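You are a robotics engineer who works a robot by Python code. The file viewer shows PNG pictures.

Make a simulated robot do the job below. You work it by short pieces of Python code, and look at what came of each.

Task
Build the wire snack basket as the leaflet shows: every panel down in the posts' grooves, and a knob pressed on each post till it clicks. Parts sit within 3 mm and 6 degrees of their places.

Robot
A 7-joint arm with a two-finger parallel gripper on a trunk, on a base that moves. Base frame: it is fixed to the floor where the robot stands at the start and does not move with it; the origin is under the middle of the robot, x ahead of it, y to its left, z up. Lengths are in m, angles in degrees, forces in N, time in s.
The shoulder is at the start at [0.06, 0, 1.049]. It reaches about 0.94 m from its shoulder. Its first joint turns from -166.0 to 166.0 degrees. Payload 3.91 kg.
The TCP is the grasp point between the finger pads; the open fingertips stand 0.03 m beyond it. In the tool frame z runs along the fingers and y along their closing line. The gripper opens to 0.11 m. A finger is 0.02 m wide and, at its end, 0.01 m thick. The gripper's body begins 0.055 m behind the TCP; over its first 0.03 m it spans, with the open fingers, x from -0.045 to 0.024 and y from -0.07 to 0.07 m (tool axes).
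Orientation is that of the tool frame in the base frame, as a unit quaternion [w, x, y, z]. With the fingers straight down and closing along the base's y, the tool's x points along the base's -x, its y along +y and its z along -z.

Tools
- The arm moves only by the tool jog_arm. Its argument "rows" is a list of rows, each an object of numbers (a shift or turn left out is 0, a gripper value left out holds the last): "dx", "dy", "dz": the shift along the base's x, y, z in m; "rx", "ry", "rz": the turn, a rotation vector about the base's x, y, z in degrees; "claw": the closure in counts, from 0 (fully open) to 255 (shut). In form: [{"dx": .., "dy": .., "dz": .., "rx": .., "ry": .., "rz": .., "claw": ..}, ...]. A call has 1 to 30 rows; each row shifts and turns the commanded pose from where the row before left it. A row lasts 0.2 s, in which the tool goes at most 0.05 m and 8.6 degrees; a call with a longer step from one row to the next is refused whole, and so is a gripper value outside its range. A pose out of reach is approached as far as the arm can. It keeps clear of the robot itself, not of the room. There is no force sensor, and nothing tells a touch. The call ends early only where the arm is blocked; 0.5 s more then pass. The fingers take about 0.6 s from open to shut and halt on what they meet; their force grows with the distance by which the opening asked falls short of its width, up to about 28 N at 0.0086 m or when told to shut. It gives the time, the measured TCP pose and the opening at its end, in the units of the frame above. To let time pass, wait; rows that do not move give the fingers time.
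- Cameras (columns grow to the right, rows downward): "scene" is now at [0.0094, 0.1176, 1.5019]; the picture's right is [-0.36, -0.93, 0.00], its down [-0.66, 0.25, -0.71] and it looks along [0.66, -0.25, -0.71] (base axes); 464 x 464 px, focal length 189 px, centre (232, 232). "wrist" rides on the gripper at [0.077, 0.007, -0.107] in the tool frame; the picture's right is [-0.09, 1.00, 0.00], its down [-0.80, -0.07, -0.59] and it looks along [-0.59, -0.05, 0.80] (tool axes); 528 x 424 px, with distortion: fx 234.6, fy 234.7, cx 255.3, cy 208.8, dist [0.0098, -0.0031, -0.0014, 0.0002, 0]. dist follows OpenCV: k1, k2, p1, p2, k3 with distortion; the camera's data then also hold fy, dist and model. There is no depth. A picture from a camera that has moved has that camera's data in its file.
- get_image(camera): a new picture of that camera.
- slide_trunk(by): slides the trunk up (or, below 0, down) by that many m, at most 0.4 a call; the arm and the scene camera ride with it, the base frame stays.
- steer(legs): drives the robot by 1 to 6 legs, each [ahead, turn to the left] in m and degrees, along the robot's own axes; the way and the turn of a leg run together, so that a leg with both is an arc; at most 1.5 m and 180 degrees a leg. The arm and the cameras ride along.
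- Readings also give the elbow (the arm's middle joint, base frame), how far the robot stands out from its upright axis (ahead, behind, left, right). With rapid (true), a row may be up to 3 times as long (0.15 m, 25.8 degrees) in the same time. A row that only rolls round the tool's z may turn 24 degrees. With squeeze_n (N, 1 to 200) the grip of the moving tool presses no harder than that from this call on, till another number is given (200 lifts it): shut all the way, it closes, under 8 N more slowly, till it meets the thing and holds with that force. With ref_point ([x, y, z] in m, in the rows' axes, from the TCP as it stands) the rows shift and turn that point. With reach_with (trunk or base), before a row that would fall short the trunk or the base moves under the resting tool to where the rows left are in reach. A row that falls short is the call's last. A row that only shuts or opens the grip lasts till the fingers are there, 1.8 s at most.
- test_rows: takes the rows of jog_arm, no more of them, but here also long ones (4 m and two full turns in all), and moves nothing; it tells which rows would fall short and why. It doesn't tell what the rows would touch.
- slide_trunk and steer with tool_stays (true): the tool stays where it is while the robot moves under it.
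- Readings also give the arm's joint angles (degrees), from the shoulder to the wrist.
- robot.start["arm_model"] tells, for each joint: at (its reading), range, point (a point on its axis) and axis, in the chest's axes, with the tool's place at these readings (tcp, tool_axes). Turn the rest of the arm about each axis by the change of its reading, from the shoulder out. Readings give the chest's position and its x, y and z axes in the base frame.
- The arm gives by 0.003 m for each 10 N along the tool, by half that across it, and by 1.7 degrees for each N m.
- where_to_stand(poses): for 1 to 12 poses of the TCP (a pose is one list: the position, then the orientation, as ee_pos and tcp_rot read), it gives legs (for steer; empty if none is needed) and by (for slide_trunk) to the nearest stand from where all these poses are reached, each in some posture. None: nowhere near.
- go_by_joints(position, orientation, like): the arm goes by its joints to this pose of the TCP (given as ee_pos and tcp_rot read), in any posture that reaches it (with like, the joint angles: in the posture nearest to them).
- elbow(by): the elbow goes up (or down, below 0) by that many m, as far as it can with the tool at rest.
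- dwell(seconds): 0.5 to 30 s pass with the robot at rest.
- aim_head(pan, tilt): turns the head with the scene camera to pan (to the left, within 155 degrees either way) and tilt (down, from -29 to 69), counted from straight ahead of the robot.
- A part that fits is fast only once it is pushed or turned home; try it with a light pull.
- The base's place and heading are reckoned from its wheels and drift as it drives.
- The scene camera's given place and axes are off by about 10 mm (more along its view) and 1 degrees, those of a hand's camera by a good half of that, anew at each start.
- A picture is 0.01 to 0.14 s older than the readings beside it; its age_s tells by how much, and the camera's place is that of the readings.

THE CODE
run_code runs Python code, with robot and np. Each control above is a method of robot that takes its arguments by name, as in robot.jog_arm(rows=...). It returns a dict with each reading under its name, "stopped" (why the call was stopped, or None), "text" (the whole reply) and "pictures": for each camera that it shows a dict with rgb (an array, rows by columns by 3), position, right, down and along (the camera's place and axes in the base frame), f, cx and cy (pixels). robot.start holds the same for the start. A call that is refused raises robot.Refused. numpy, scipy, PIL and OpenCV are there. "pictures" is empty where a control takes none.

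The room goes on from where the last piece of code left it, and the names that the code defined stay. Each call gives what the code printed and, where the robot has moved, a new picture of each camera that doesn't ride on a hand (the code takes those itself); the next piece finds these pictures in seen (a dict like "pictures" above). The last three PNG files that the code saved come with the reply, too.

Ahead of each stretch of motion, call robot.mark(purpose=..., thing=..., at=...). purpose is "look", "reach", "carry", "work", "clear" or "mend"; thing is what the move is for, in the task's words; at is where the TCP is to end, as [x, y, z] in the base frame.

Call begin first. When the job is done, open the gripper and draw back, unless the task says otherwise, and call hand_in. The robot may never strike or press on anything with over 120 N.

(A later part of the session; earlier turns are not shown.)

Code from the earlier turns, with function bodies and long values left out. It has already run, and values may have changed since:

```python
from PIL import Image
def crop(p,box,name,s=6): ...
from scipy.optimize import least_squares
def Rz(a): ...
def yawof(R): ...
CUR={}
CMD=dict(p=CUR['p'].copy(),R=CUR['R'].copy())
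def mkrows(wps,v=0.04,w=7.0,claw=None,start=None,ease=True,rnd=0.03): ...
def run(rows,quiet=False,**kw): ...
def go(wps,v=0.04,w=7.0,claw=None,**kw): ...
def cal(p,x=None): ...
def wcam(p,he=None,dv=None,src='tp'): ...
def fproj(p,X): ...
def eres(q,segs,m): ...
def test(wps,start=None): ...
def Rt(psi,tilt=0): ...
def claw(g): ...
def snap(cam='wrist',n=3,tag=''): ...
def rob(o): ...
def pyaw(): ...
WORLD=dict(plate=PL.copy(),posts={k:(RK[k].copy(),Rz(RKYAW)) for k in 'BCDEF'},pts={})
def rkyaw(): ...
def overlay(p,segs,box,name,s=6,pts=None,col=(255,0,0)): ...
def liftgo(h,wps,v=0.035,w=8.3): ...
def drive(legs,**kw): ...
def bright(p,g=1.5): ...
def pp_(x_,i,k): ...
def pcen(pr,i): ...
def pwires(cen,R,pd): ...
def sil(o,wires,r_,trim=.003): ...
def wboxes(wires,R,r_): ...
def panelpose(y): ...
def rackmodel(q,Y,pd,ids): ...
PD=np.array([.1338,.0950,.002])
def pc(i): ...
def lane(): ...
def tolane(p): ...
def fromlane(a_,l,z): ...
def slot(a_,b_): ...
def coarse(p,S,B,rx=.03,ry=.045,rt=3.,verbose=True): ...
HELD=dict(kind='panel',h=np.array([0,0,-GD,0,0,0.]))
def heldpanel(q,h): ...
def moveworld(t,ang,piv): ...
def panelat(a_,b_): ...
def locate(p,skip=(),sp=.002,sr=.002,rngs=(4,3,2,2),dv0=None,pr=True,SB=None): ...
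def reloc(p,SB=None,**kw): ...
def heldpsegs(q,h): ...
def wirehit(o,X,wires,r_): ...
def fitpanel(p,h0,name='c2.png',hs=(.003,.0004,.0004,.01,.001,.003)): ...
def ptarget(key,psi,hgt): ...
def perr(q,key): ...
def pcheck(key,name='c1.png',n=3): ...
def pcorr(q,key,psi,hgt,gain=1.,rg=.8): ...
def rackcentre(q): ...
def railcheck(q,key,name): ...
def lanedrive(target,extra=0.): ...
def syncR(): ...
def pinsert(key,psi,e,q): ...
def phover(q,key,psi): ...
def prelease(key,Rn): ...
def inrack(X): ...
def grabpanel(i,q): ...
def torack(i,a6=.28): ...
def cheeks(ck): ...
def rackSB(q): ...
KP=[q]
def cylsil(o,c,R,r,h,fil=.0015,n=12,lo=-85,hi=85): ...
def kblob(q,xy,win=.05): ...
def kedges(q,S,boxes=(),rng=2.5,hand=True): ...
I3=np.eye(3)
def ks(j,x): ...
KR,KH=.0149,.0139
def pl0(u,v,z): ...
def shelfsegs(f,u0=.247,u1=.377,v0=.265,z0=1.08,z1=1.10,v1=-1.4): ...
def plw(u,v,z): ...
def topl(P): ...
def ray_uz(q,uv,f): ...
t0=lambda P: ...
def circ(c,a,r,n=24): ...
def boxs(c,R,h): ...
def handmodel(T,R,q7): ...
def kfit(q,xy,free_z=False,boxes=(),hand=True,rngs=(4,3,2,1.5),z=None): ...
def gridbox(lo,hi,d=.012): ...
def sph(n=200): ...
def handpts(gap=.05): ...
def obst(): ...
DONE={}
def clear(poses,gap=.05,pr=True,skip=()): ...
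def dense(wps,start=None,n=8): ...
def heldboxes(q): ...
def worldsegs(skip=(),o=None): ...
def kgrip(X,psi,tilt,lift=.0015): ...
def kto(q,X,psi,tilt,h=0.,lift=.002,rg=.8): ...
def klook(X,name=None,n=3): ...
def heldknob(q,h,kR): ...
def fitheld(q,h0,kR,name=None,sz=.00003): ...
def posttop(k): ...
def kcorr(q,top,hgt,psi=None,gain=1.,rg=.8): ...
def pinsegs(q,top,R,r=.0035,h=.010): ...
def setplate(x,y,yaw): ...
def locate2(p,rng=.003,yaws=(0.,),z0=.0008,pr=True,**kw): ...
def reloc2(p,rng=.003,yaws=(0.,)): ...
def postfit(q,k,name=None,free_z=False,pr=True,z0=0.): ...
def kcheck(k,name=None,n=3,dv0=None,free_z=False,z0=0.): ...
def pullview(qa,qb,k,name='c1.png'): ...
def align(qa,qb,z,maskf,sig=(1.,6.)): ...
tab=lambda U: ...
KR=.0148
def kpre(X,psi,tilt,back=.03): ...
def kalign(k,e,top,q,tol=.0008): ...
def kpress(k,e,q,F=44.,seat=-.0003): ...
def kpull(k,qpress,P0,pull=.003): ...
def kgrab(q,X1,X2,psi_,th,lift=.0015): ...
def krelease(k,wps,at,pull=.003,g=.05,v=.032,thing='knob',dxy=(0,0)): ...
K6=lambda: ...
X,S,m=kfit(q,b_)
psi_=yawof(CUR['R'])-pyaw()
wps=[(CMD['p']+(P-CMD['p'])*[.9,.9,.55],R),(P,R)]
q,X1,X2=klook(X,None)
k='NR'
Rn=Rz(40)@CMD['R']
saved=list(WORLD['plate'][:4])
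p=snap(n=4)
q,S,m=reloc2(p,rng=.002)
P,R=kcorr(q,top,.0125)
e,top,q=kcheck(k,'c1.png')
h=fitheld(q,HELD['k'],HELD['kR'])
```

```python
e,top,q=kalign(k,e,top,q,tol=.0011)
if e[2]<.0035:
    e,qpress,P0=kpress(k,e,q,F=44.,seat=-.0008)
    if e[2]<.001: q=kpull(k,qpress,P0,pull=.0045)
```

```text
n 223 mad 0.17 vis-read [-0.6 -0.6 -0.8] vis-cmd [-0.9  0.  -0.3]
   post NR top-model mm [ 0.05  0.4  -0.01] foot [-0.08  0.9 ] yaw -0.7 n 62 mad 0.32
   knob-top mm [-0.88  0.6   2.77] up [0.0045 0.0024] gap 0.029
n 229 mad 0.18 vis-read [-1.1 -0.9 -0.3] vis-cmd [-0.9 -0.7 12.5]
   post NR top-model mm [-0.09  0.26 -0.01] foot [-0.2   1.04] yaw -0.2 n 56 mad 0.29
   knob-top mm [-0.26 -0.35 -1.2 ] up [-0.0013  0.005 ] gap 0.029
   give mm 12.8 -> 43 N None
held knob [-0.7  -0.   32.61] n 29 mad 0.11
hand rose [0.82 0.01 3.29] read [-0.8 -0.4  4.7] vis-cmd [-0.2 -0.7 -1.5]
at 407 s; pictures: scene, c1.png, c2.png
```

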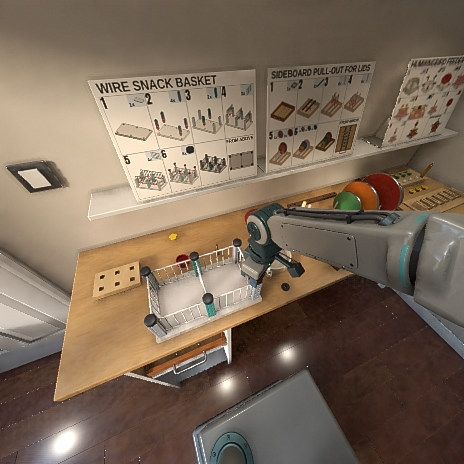

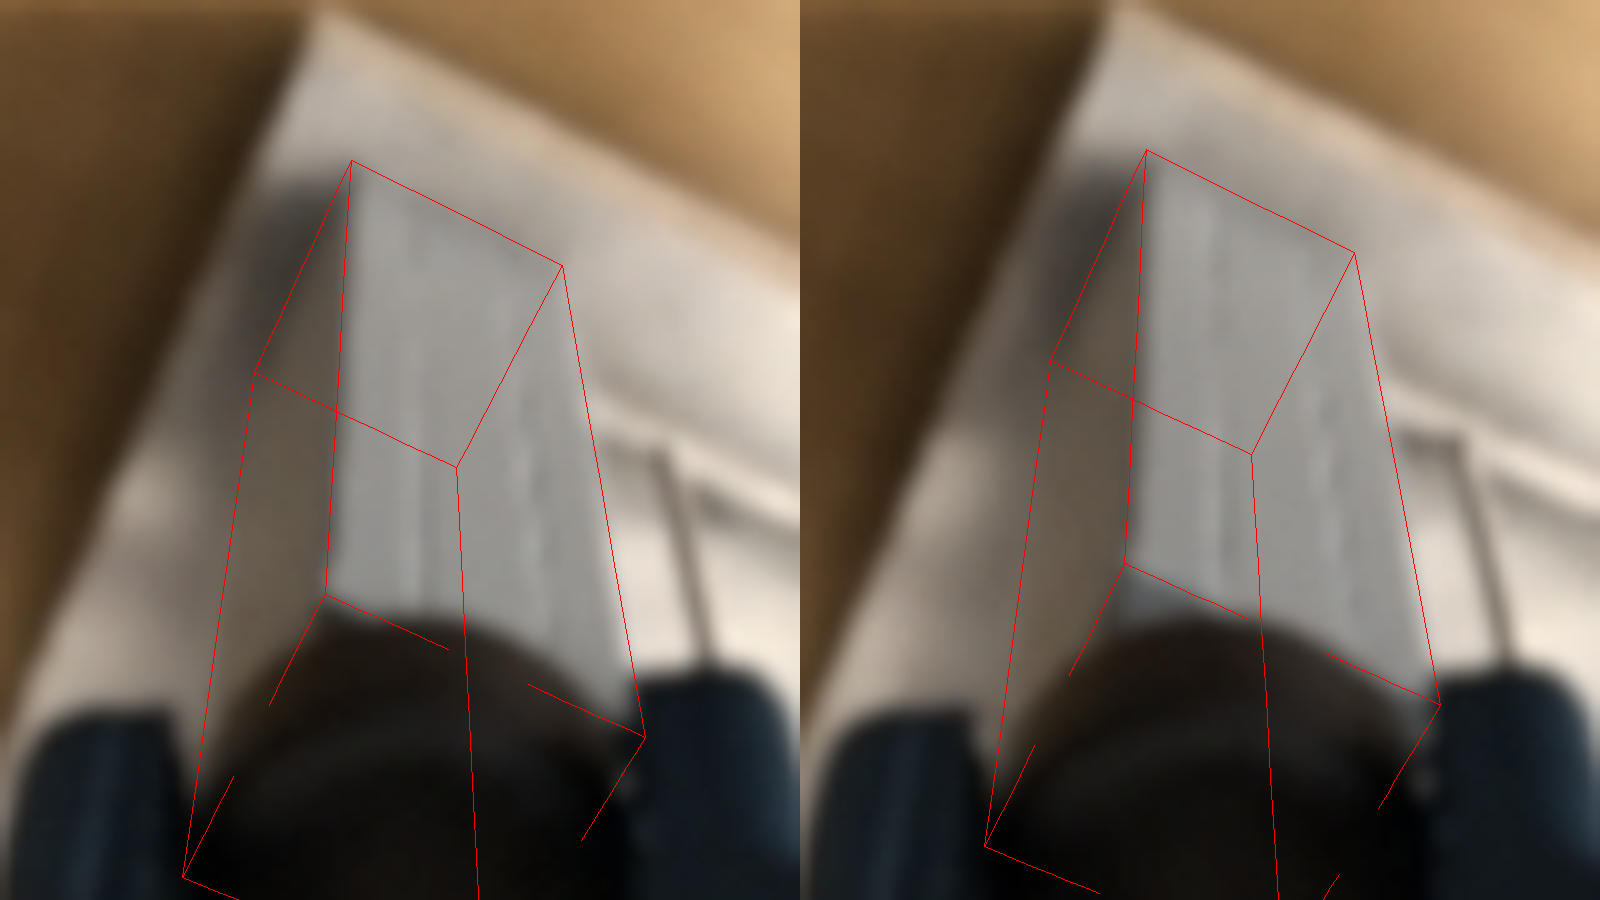

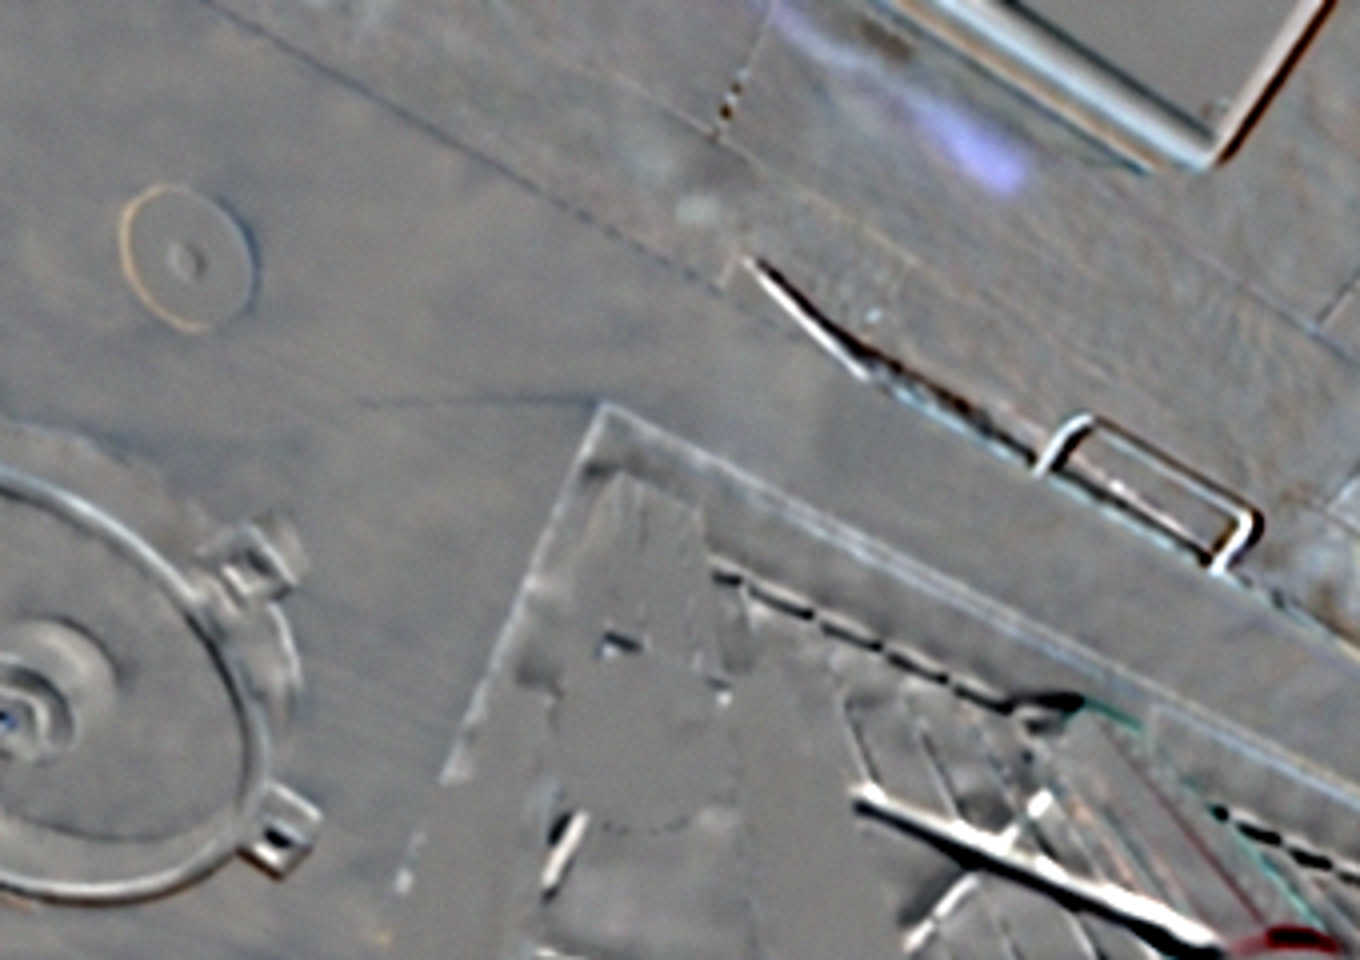

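```python
robot.mark(purpose='mend',thing='knob',at=qpress['T'].tolist())
r=go([(CMD['p']+[0,0,.009],CMD['R'])],v=.005,quiet=True)
e,top,q=kcheck(k,None)
e,top,q=kalign(k,e,top,q,tol=.0011)
if e[2]<.0035:
    e,qpress,P0=kpress(k,e,q,F=46.,seat=-.0012)
    if e[2]<.001: q=kpull(k,qpress,P0,pull=.0045)
```

```text
n 233 mad 0.18 vis-read [-0.1 -0.6 -0.1] vis-cmd [-1.2 -0.5 -1.3]
   post NR top-model mm [ 0.25 -0.11 -0.01] foot [0.93 0.43] yaw -1.4 n 64 mad 0.32
   knob-top mm [-0.96  0.41 11.25] up [0.004  0.0002] gap 0.029
n 226 mad 0.19 vis-read [ 0.7 -0.2 -0.7] vis-cmd [-0.9 -0.4 -0.1]
   post NR top-model mm [ 0.07 -0.29 -0.02] foot [-0.18  0.98] yaw -0.6 n 61 mad 0.56
   knob-top mm [0.16 0.36 3.22] up [0.0031 0.0006] gap 0.029
n 227 mad 0.18 vis-read [ 1.  -0.4 -1. ] vis-cmd [-0.9  0.3 13.2]
   post NR top-model mm [ 0.42  0.8  -0.01] foot [-0.18  1.05] yaw -0.8 n 57 mad 0.21
   knob-top mm [-0.19 -0.34 -1.7 ] up [-0.0002  0.0067] gap 0.029
   give mm 13.3 -> 44 N None
held knob [-0.7   0.02 32.61] n 29 mad 0.13
hand rose [ 0.78 -0.01  3.08] read [ 1.8 -0.6  3.8] vis-cmd [-0.2  0.3 -1.5]
at 412 s; pictures: scene, c1.png, c2.png
```

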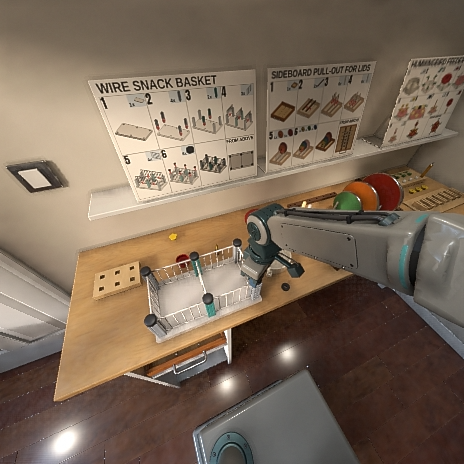

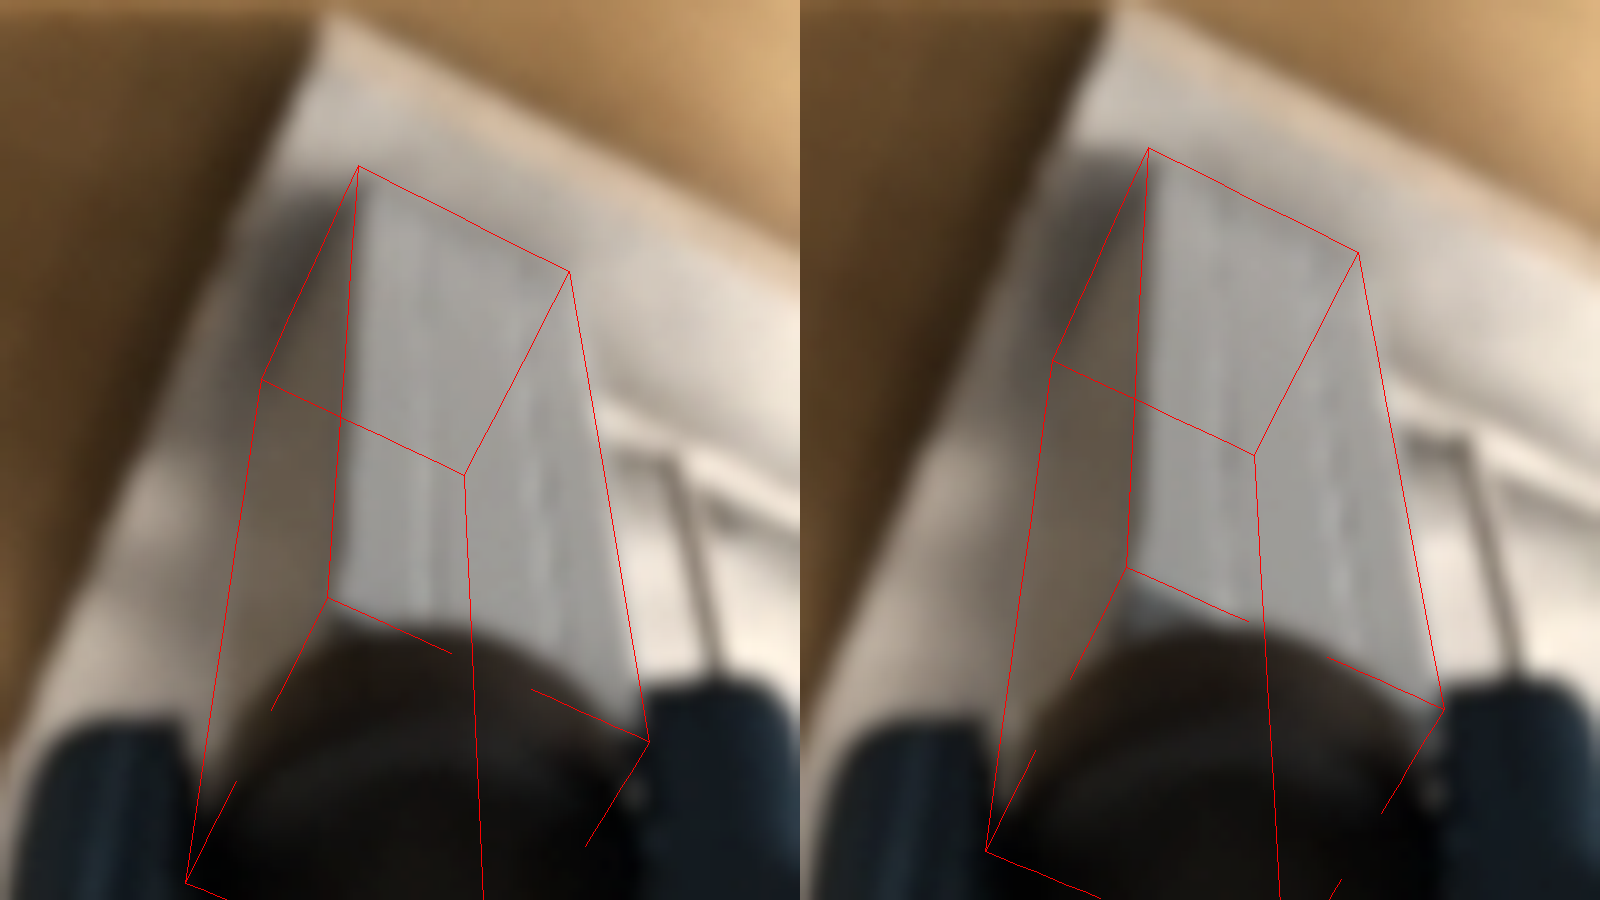

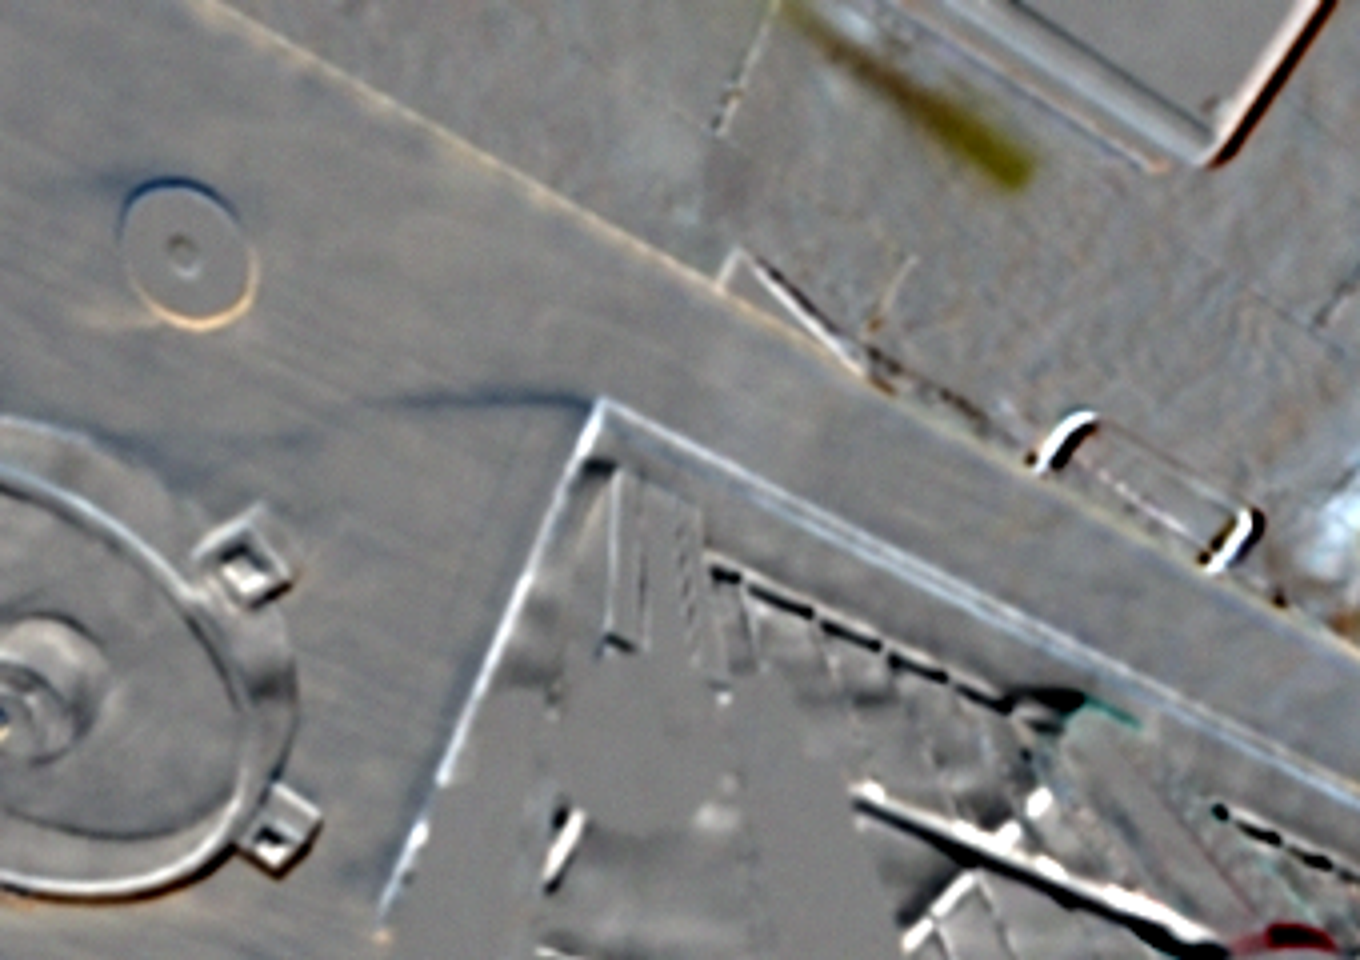

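```python
robot.mark(purpose='mend',thing='knob',at=qpress['T'].tolist())
c=CMD['p']; Rn=Rz(-22)@CMD['R']
r=go([(c+[0,0,.009],CMD['R']),(c+[0,0,.022],Rz(-11)@CMD['R']),(c+[0,0,.010],Rn)],v=.007,w=6.,quiet=True)
e,top,q=kcheck(k,'c3.png'); h=fitheld(q,HELD['k'],HELD['kR'])
e,top,q=kalign(k,e,top,q,tol=.0011)
if e[2]<.0038:
    e,qpress,P0=kpress(k,e,q,F=51.,seat=-.0014)
    if e[2]<.001: q=kpull(k,qpress,P0,pull=.0045)
```

```text
n 290 mad 0.32 vis-read [-0.4 -0.7  0.5] vis-cmd [-0.8  0.1  1.6]
   post NR top-model mm [-0.13  0.04 -0.02] foot [-0.57  0.78] yaw 0.2 n 62 mad 0.35
   knob-top mm [ 0.53  0.23 14.52] up [-0.0005  0.0017] gap 0.029
held knob [-0.75 -0.03 32.61] n 28 mad 0.08
n 270 mad 0.35 vis-read [-0.5 -1.3 -0.1] vis-cmd [-1.6 -0.6  1. ]
   post NR top-model mm [-0.18 -0.31 -0.02] foot [-0.53  0.42] yaw -0.5 n 61 mad 0.46
   knob-top mm [-0.62 -0.24  1.4 ] up [0.0002 0.0011] gap 0.029
n 255 mad 0.34 vis-read [-0.5  0.3 -1.6] vis-cmd [-1.5 -0.1 14.7]
   post NR top-model mm [ 0.38 -0.51 -0.01] foot [-0.24  0.1 ] yaw -2.7 n 70 mad 0.38
   knob-top mm [-0.54  0.59 -2.98] up [-0.0078 -0.0001] gap 0.029
   give mm 13.7 -> 46 N None
held knob [-1.7  -0.1  32.61] n 28 mad 0.44
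hand rose [ 0.91 -0.61  2.66] read [0.9 0.5 1. ] vis-cmd [-0.6 -0.7 -0.8]
at 418 s; pictures: scene, c3.png, c1.png, c2.png
```

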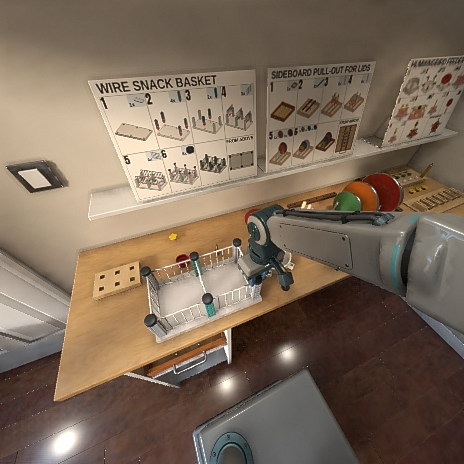

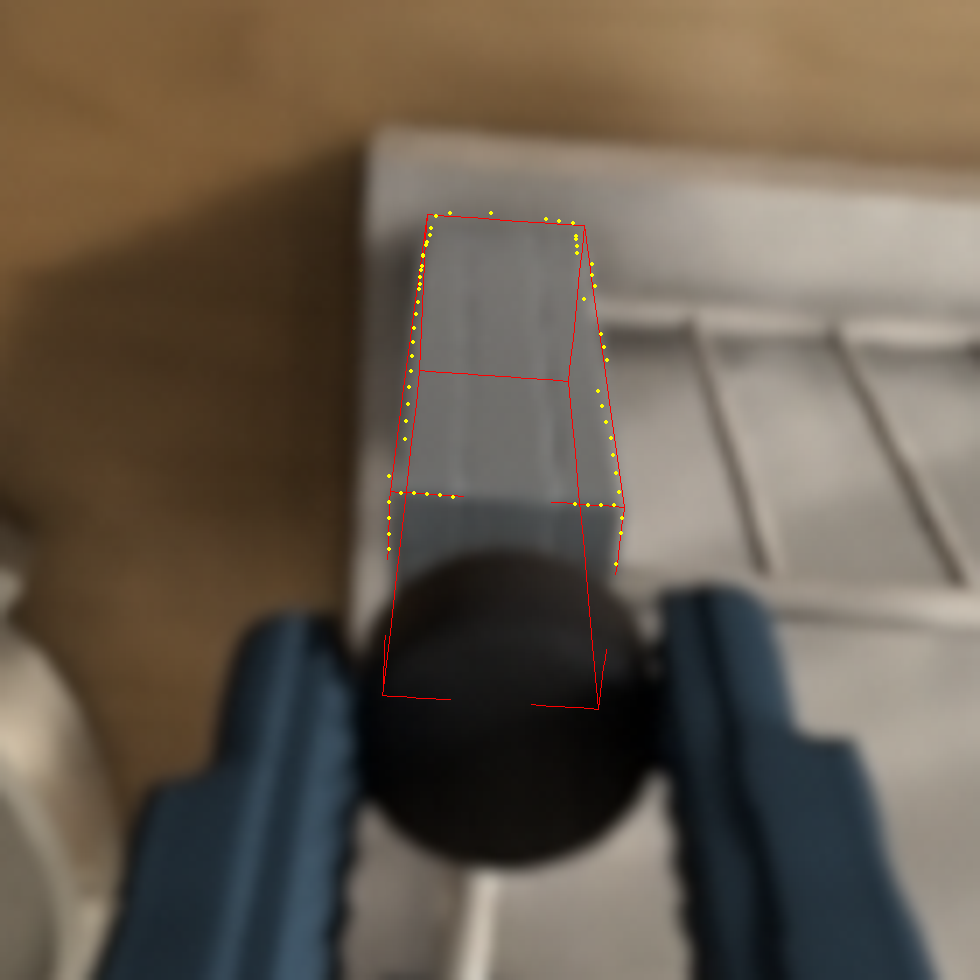

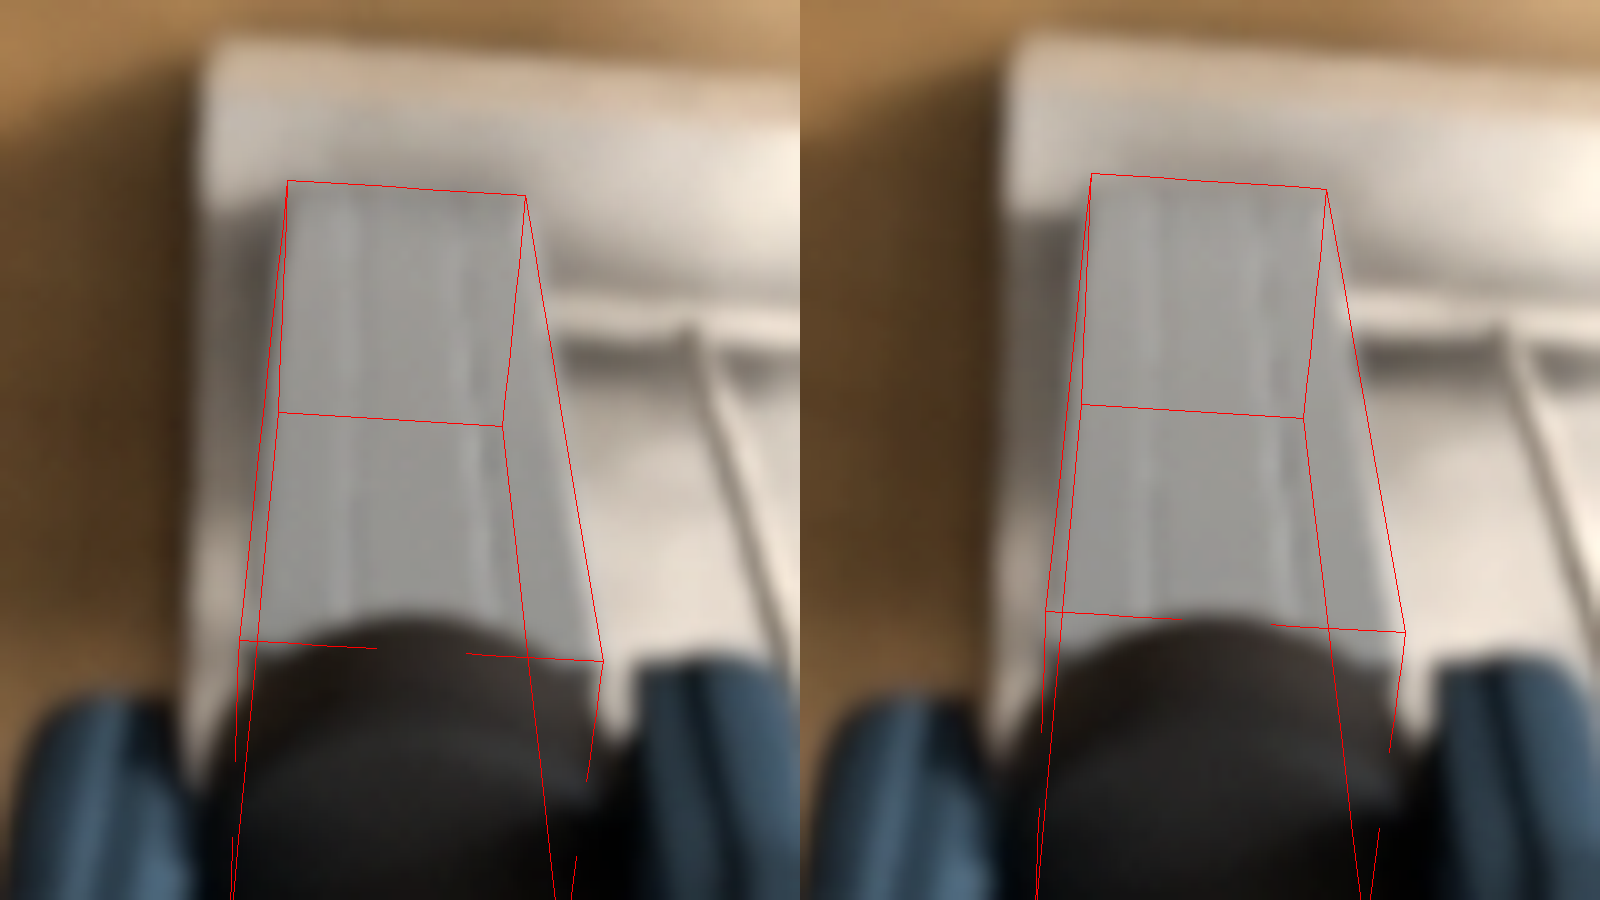

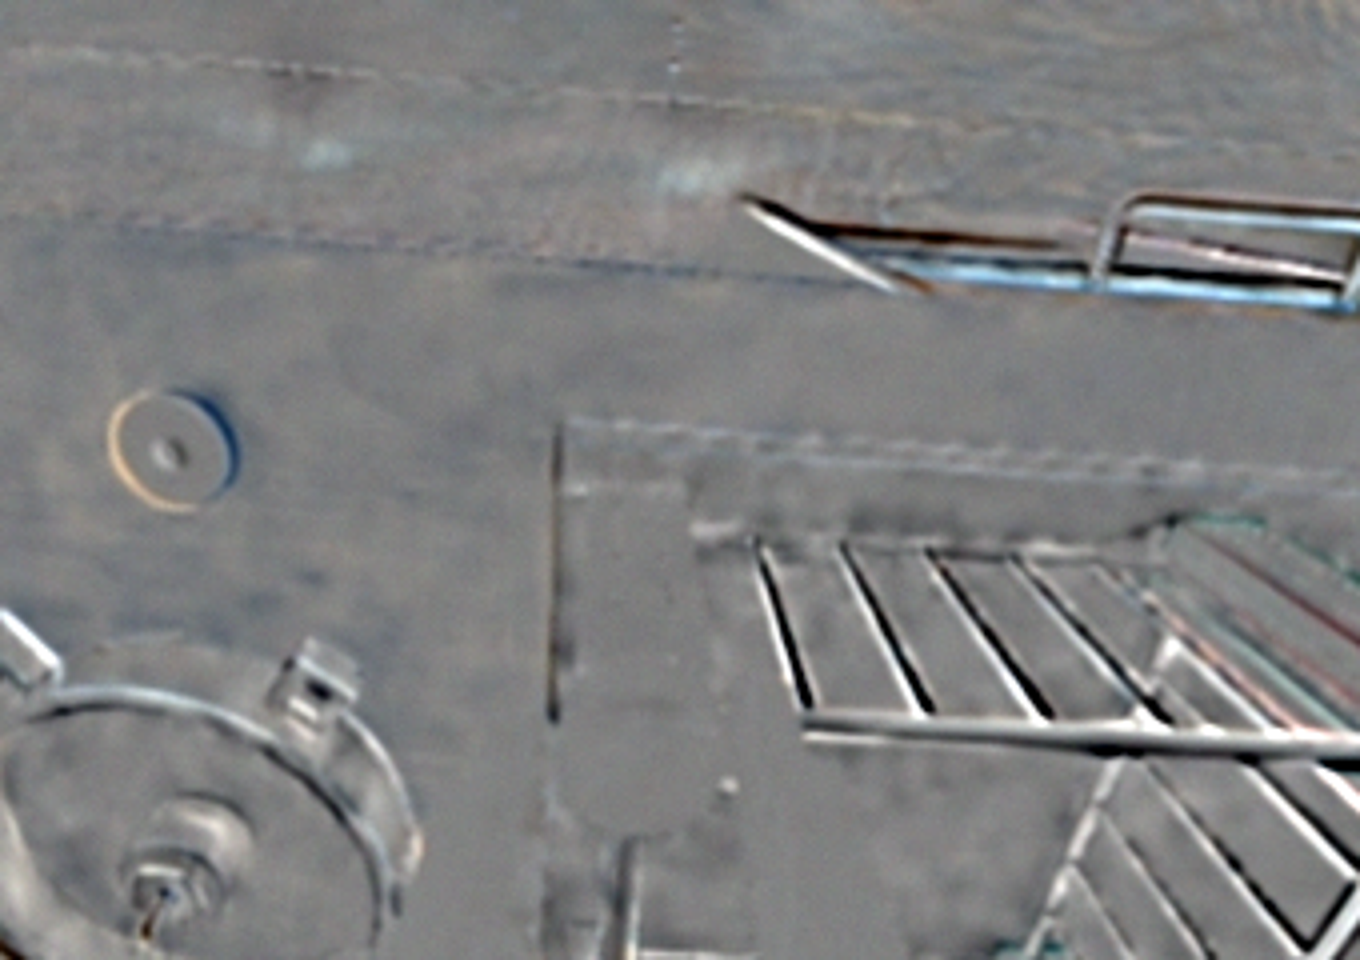

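```python
def prof(q,x0,x1,y0,y1):
    a=q['rgb'].astype(float).mean(2)[y0:y1,x0:x1].mean(1); return a
uv=fproj(qpress,np.array([posttop(k)]))[0].astype(int); print(uv)
ox,oy=uv[0]-40,uv[1]-80
for nm,(x0,x1,y0,y1) in {'post corner L':(ox+25,ox+28,oy+58,oy+74),'post corner R':(ox+55,ox+58,oy+58,oy+74),'rail':(ox+90,ox+100,oy+72,oy+96),'cross rail':(0,0,0,0)}.items():
    if x1==0: continue
    print(nm); print(prof(qpress,x0,x1,y0,y1).round(0)); print(prof(q,x0,x1,y0,y1).round(0))
```

```text
[259 182]
post corner L
[105. 106. 107. 108. 107. 100.  80.  56.  39.  30.  26.  23.  20.  19.  18.  16.]
[106. 108. 110. 112. 111. 105.  88.  64.  45.  34.  27.  24.  20.  19.  18.  17.]
post corner R
[118. 117. 116. 115. 115. 114. 112. 101.  78.  57.  49.  48.  46.  43.  41.  39.]
[121. 120. 119. 118. 118. 116. 115. 103.  79.  59.  51.  48.  46.  45.  42.  40.]
rail
[141. 141. 141. 142. 147. 157. 161. 159. 150. 134. 129. 146. 164. 171. 169. 162. 155. 150. 146. 143. 140. 137. 134. 131.]
[144. 145. 148. 158. 168. 170. 164. 151. 136. 137. 155. 167. 168. 168. 165. 161. 155. 152. 149. 146. 143. 141. 138. 135.]
at 418 s; pictures: none, as the robot has not moved
```

```python
Pn=plw(-.17,-.10,1.14); Rn=Rt(pyaw()+12,14)
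test([(CMD['p']+[0,0,.03],CMD['R']),(Pn,Rn)])
robot.mark(purpose='work',thing='knob',at=qpress['T'].tolist())
r=run([dict(dx=-.0004,dy=.0003,dz=-.003),dict(dz=-.0028),dict(dz=0.),dict(dz=.003),dict(dz=0.)],quiet=True)
robot.mark(purpose='clear',thing='knob',at=Pn.tolist())
r=run([dict(claw=claw(.05)),dict(dz=.001)],quiet=True); HELD['kind']=None; DONE[k]=1
c0=CMD['p']+[0,0,.032]
r=run(mkrows([(c0,CMD['R'])],v=0.015,ease=False)+mkrows([(Pn,Rn)],v=.03,w=8.3,start=(c0,CMD['R']),claw=0))
p=snap(n=6); q,S,m=locate2(p,rng=.002); KP.append(q); qfin=q
Image.fromarray(q['rgb']).crop((60,0,528,280)).resize((468*3+234,280*3+140),Image.BICUBIC).save('c1.png')
ps=snap('scene',n=6); crop(ps,(120,215,300,365),'c2.png',7)
```

```text
every row is in reach
t 422.4 p [0.5479, 0.1617, 1.1416] yaw -5.31 toolz [ 0.2415 -0.0231 -0.9701] gap 0.1101 q [-35.6, -14.5, 41.1, 121.2, 17.9, 57.9, -31.7] base [0.2226, 0.3389, -106.0] stopped None
   meas-cmd mm [0.  1.4 1.6] deg [-0.04 -0.03 -0.08]
scores [159, 159, 159, 159, 159, 159, 159, 159, 158]
n 263 mad px 0.24 vis-read mm [-1.1 -0.9  0.2] deg [-0.03 -0.06 -0.11] vis-cmd [-1.1  0.5  1.8] sd [0.37 0.4  0.53 1.29 1.61 0.91]
at 422 s; pictures: scene, c1.png, c2.png
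```

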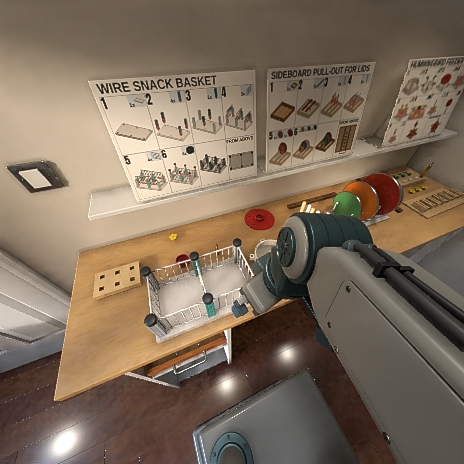

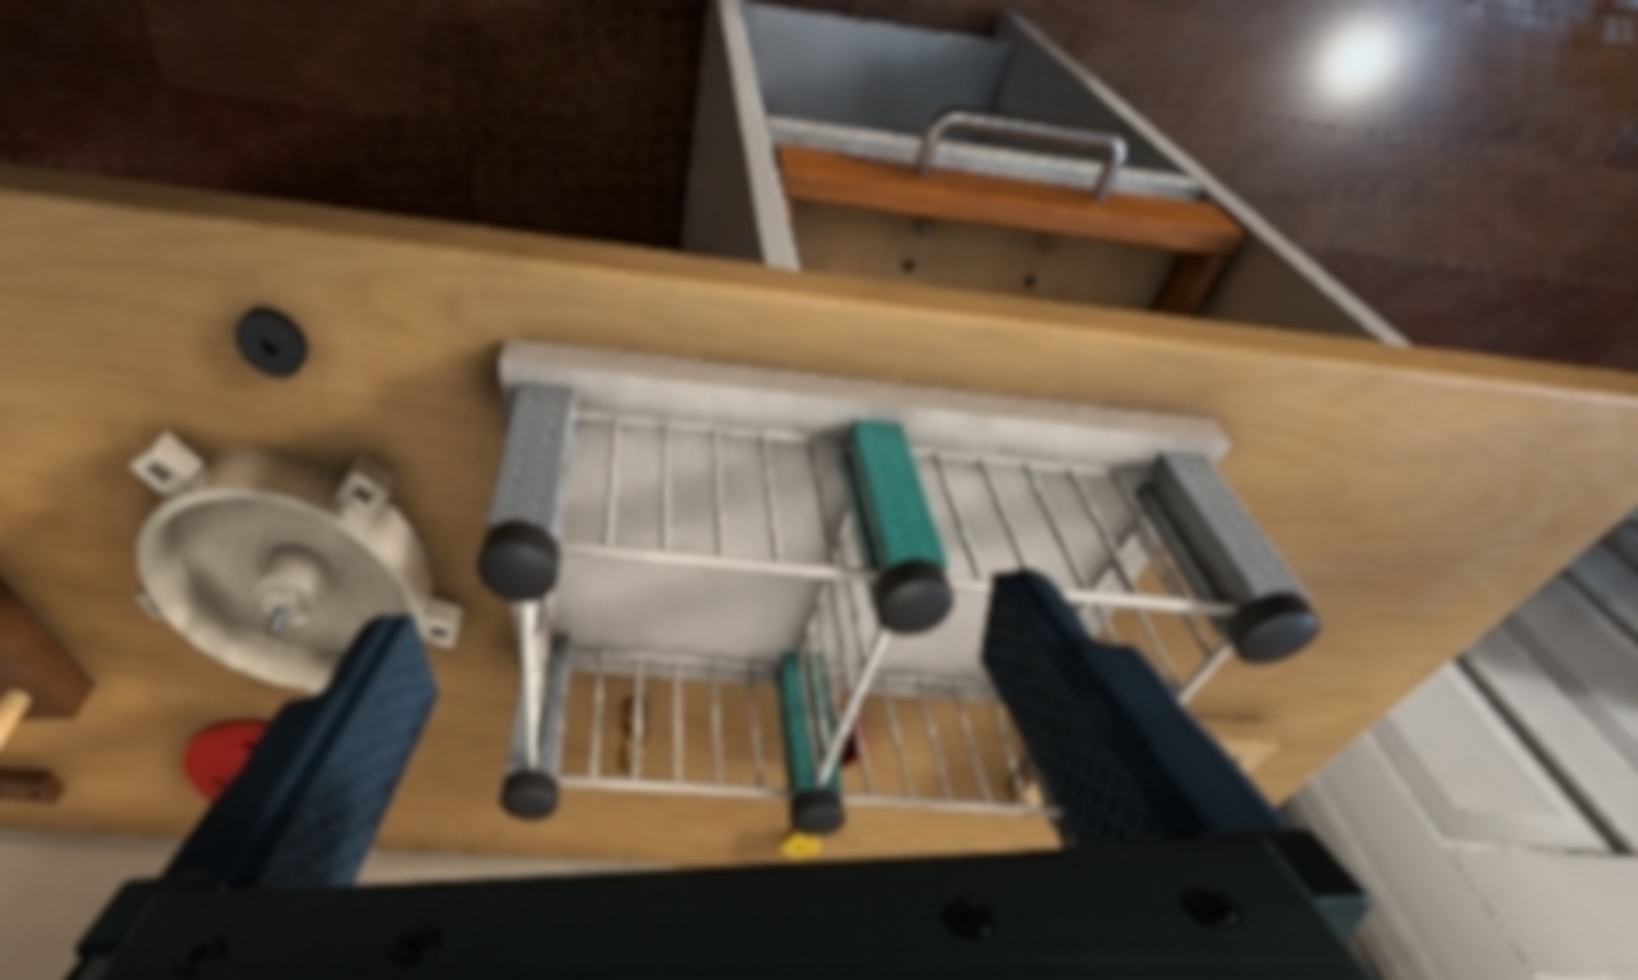

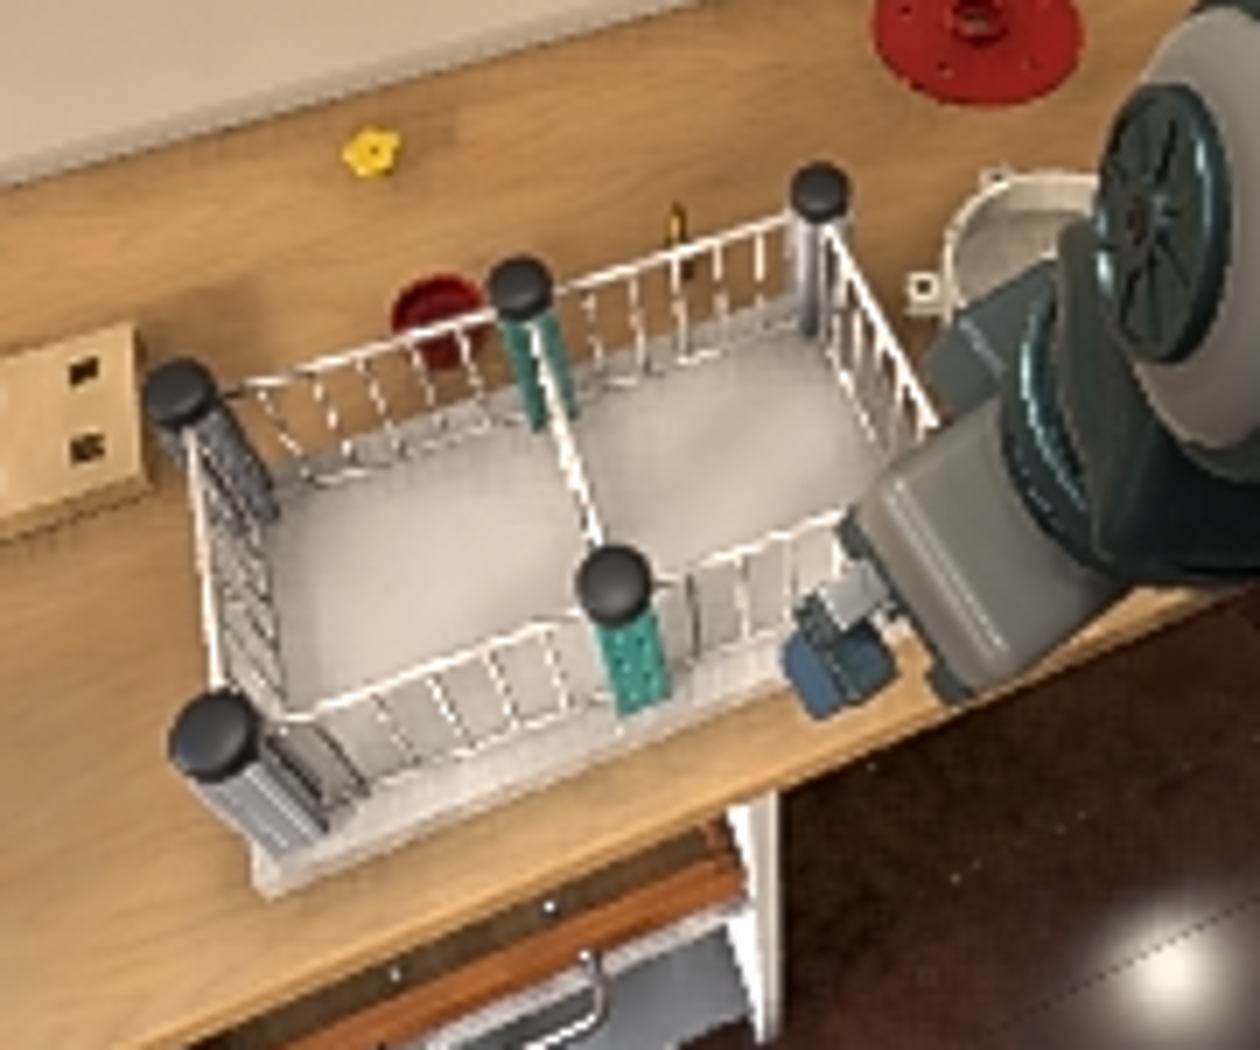

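```python
q=qfin; SS=[]
for k_ in WORLD['posts']:
    top=posttop(k_); f=lambda y:cylsil(q['position'],top+y,I3,KR,KH); y=np.zeros(3)
    try:
        for rng in (2.5,2,1.5):
            m=kedges(q,f(y),rng=rng)
            so=least_squares(lambda y_:np.r_[rob(eres(q,f(y_),m)/.5),y_/[.0008,.0008,.003]],y,x_scale=.01); y=so.x
        print(k_,'knob off mm',(y*1000).round(1),'n',len(m[0]))
    except Exception as ex: print(k_,'hidden')
    SS+=f(np.zeros(3))
for key_ in WORLD['panels']:
    cen,R=panelat(*key_); w_=pwires(cen,R,PD); SS+=[(np.array(w_[0][0]),np.array(w_[0][1])),(np.array(w_[3][0]),np.array(w_[3][1]))]
overlay(q,SS+worldsegs()[0][:4],(185,85,455,250),'c1.png',6)
# the far-left post from the last picture that shows it, and the scene camera
qs=cal(ps); dv=np.zeros(2); S2=[]
for k_ in WORLD['posts']: S2+=cylsil(qs['position'],posttop(k_),I3,KR,KH)
overlay(qs,S2+worldsegs()[0][:4],(130,225,280,350),'c2.png',9)
print(list(WORLD['panels']),list(DONE),CUR['gap'])
```

```text
FR knob off mm [-0.2 -0.5 -1.1] n 28
FL knob off mm [0. 0. 0.] n 0
NR knob off mm [-0.5 -0.6 -0.8] n 28
NL knob off mm [-0.1  0.  -0.5] n 21
FM knob off mm [-0.1 -0.5 -1.3] n 26
NM knob off mm [-0.2 -0.5 -0.4] n 26
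[('NL', 'FL'), ('NM', 'FM'), ('NR', 'FR'), ('FR', 'FM'), ('NR', 'NM'), ('FL', 'FM'), ('NL', 'NM')] ['NL', 'FL', 'NM', 'FM', 'FR', 'NR'] 0.1101
at 422 s; pictures: c1.png, c2.png
```

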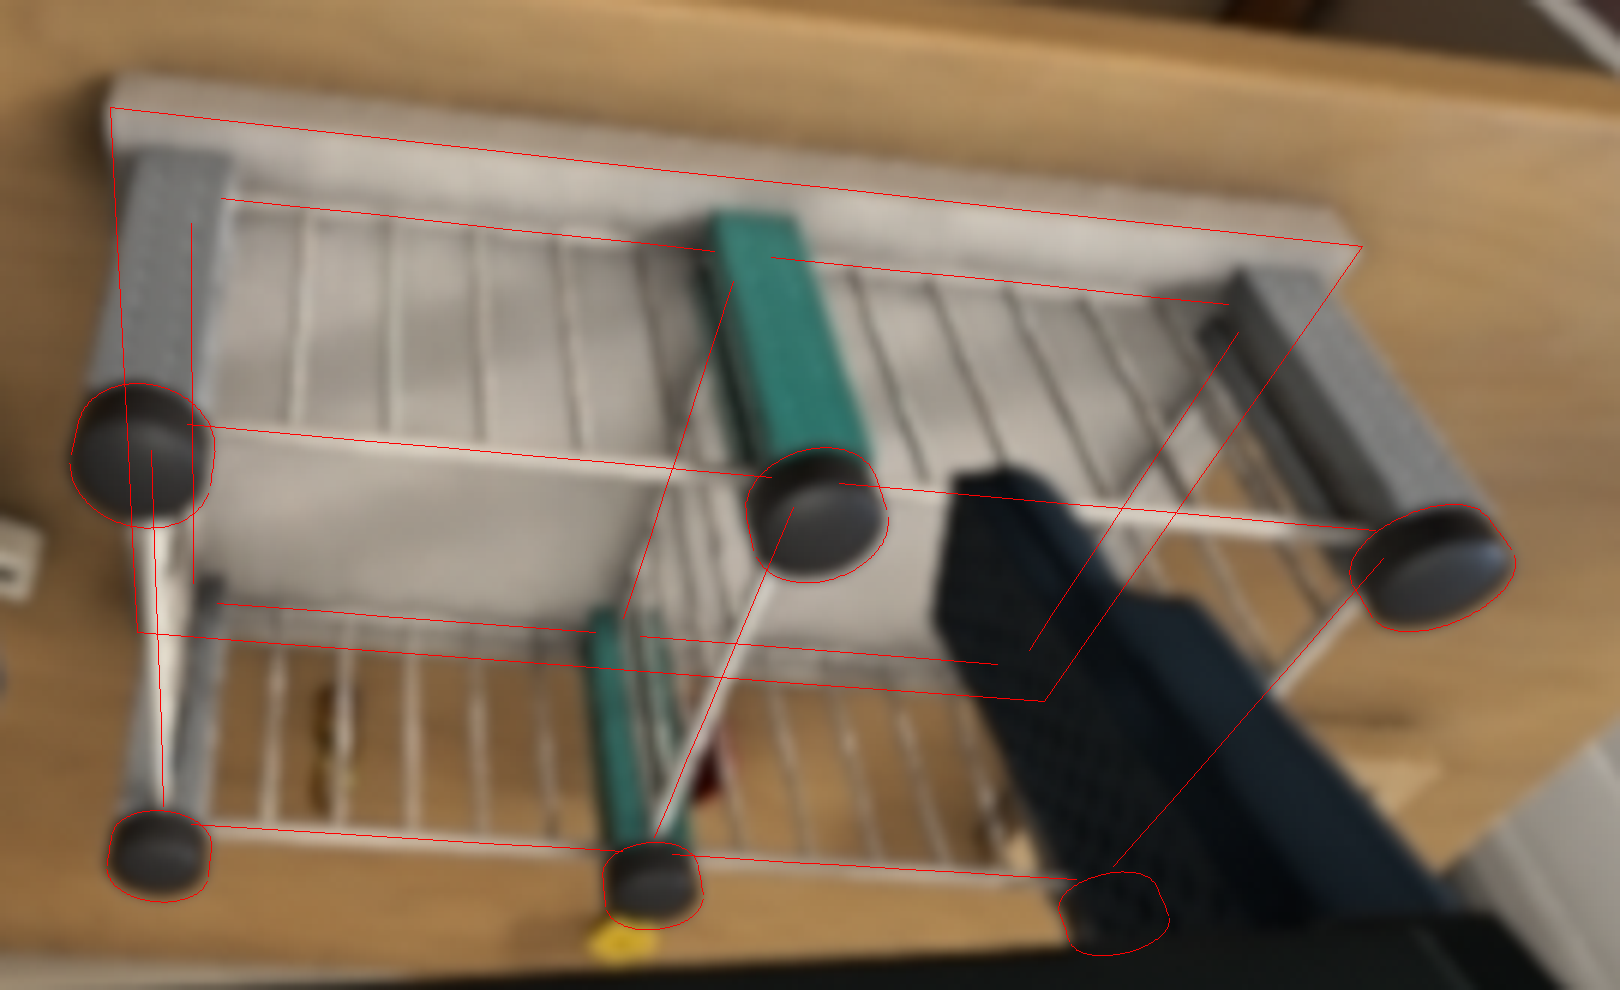

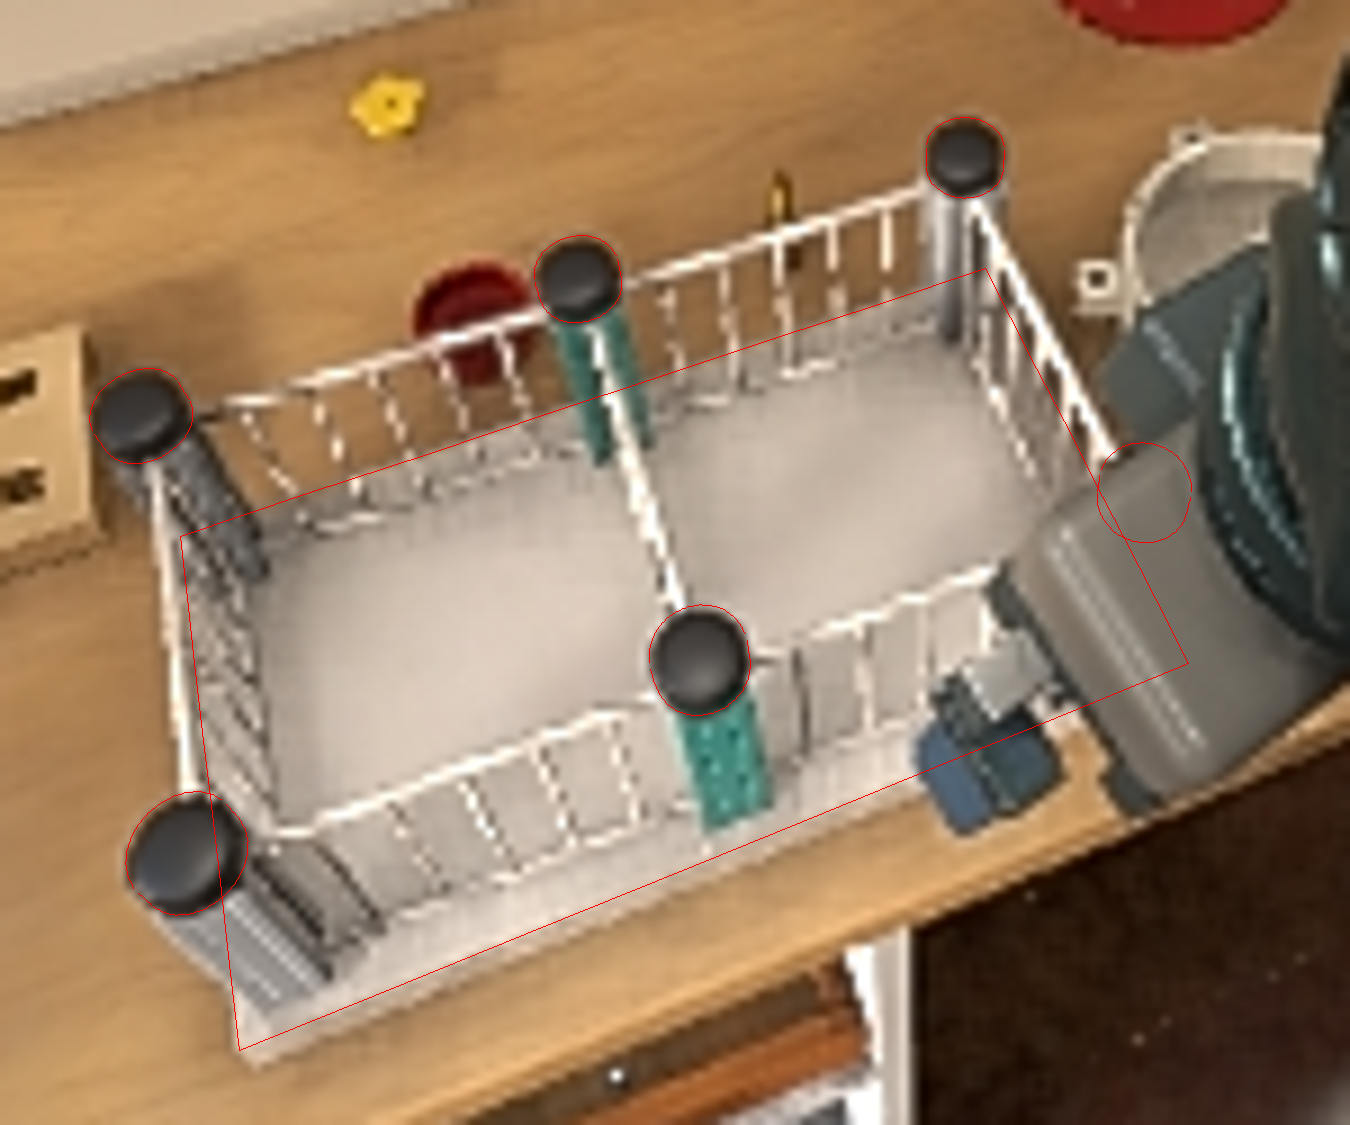

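Request:
hand_in()

```text
Handed in.
```

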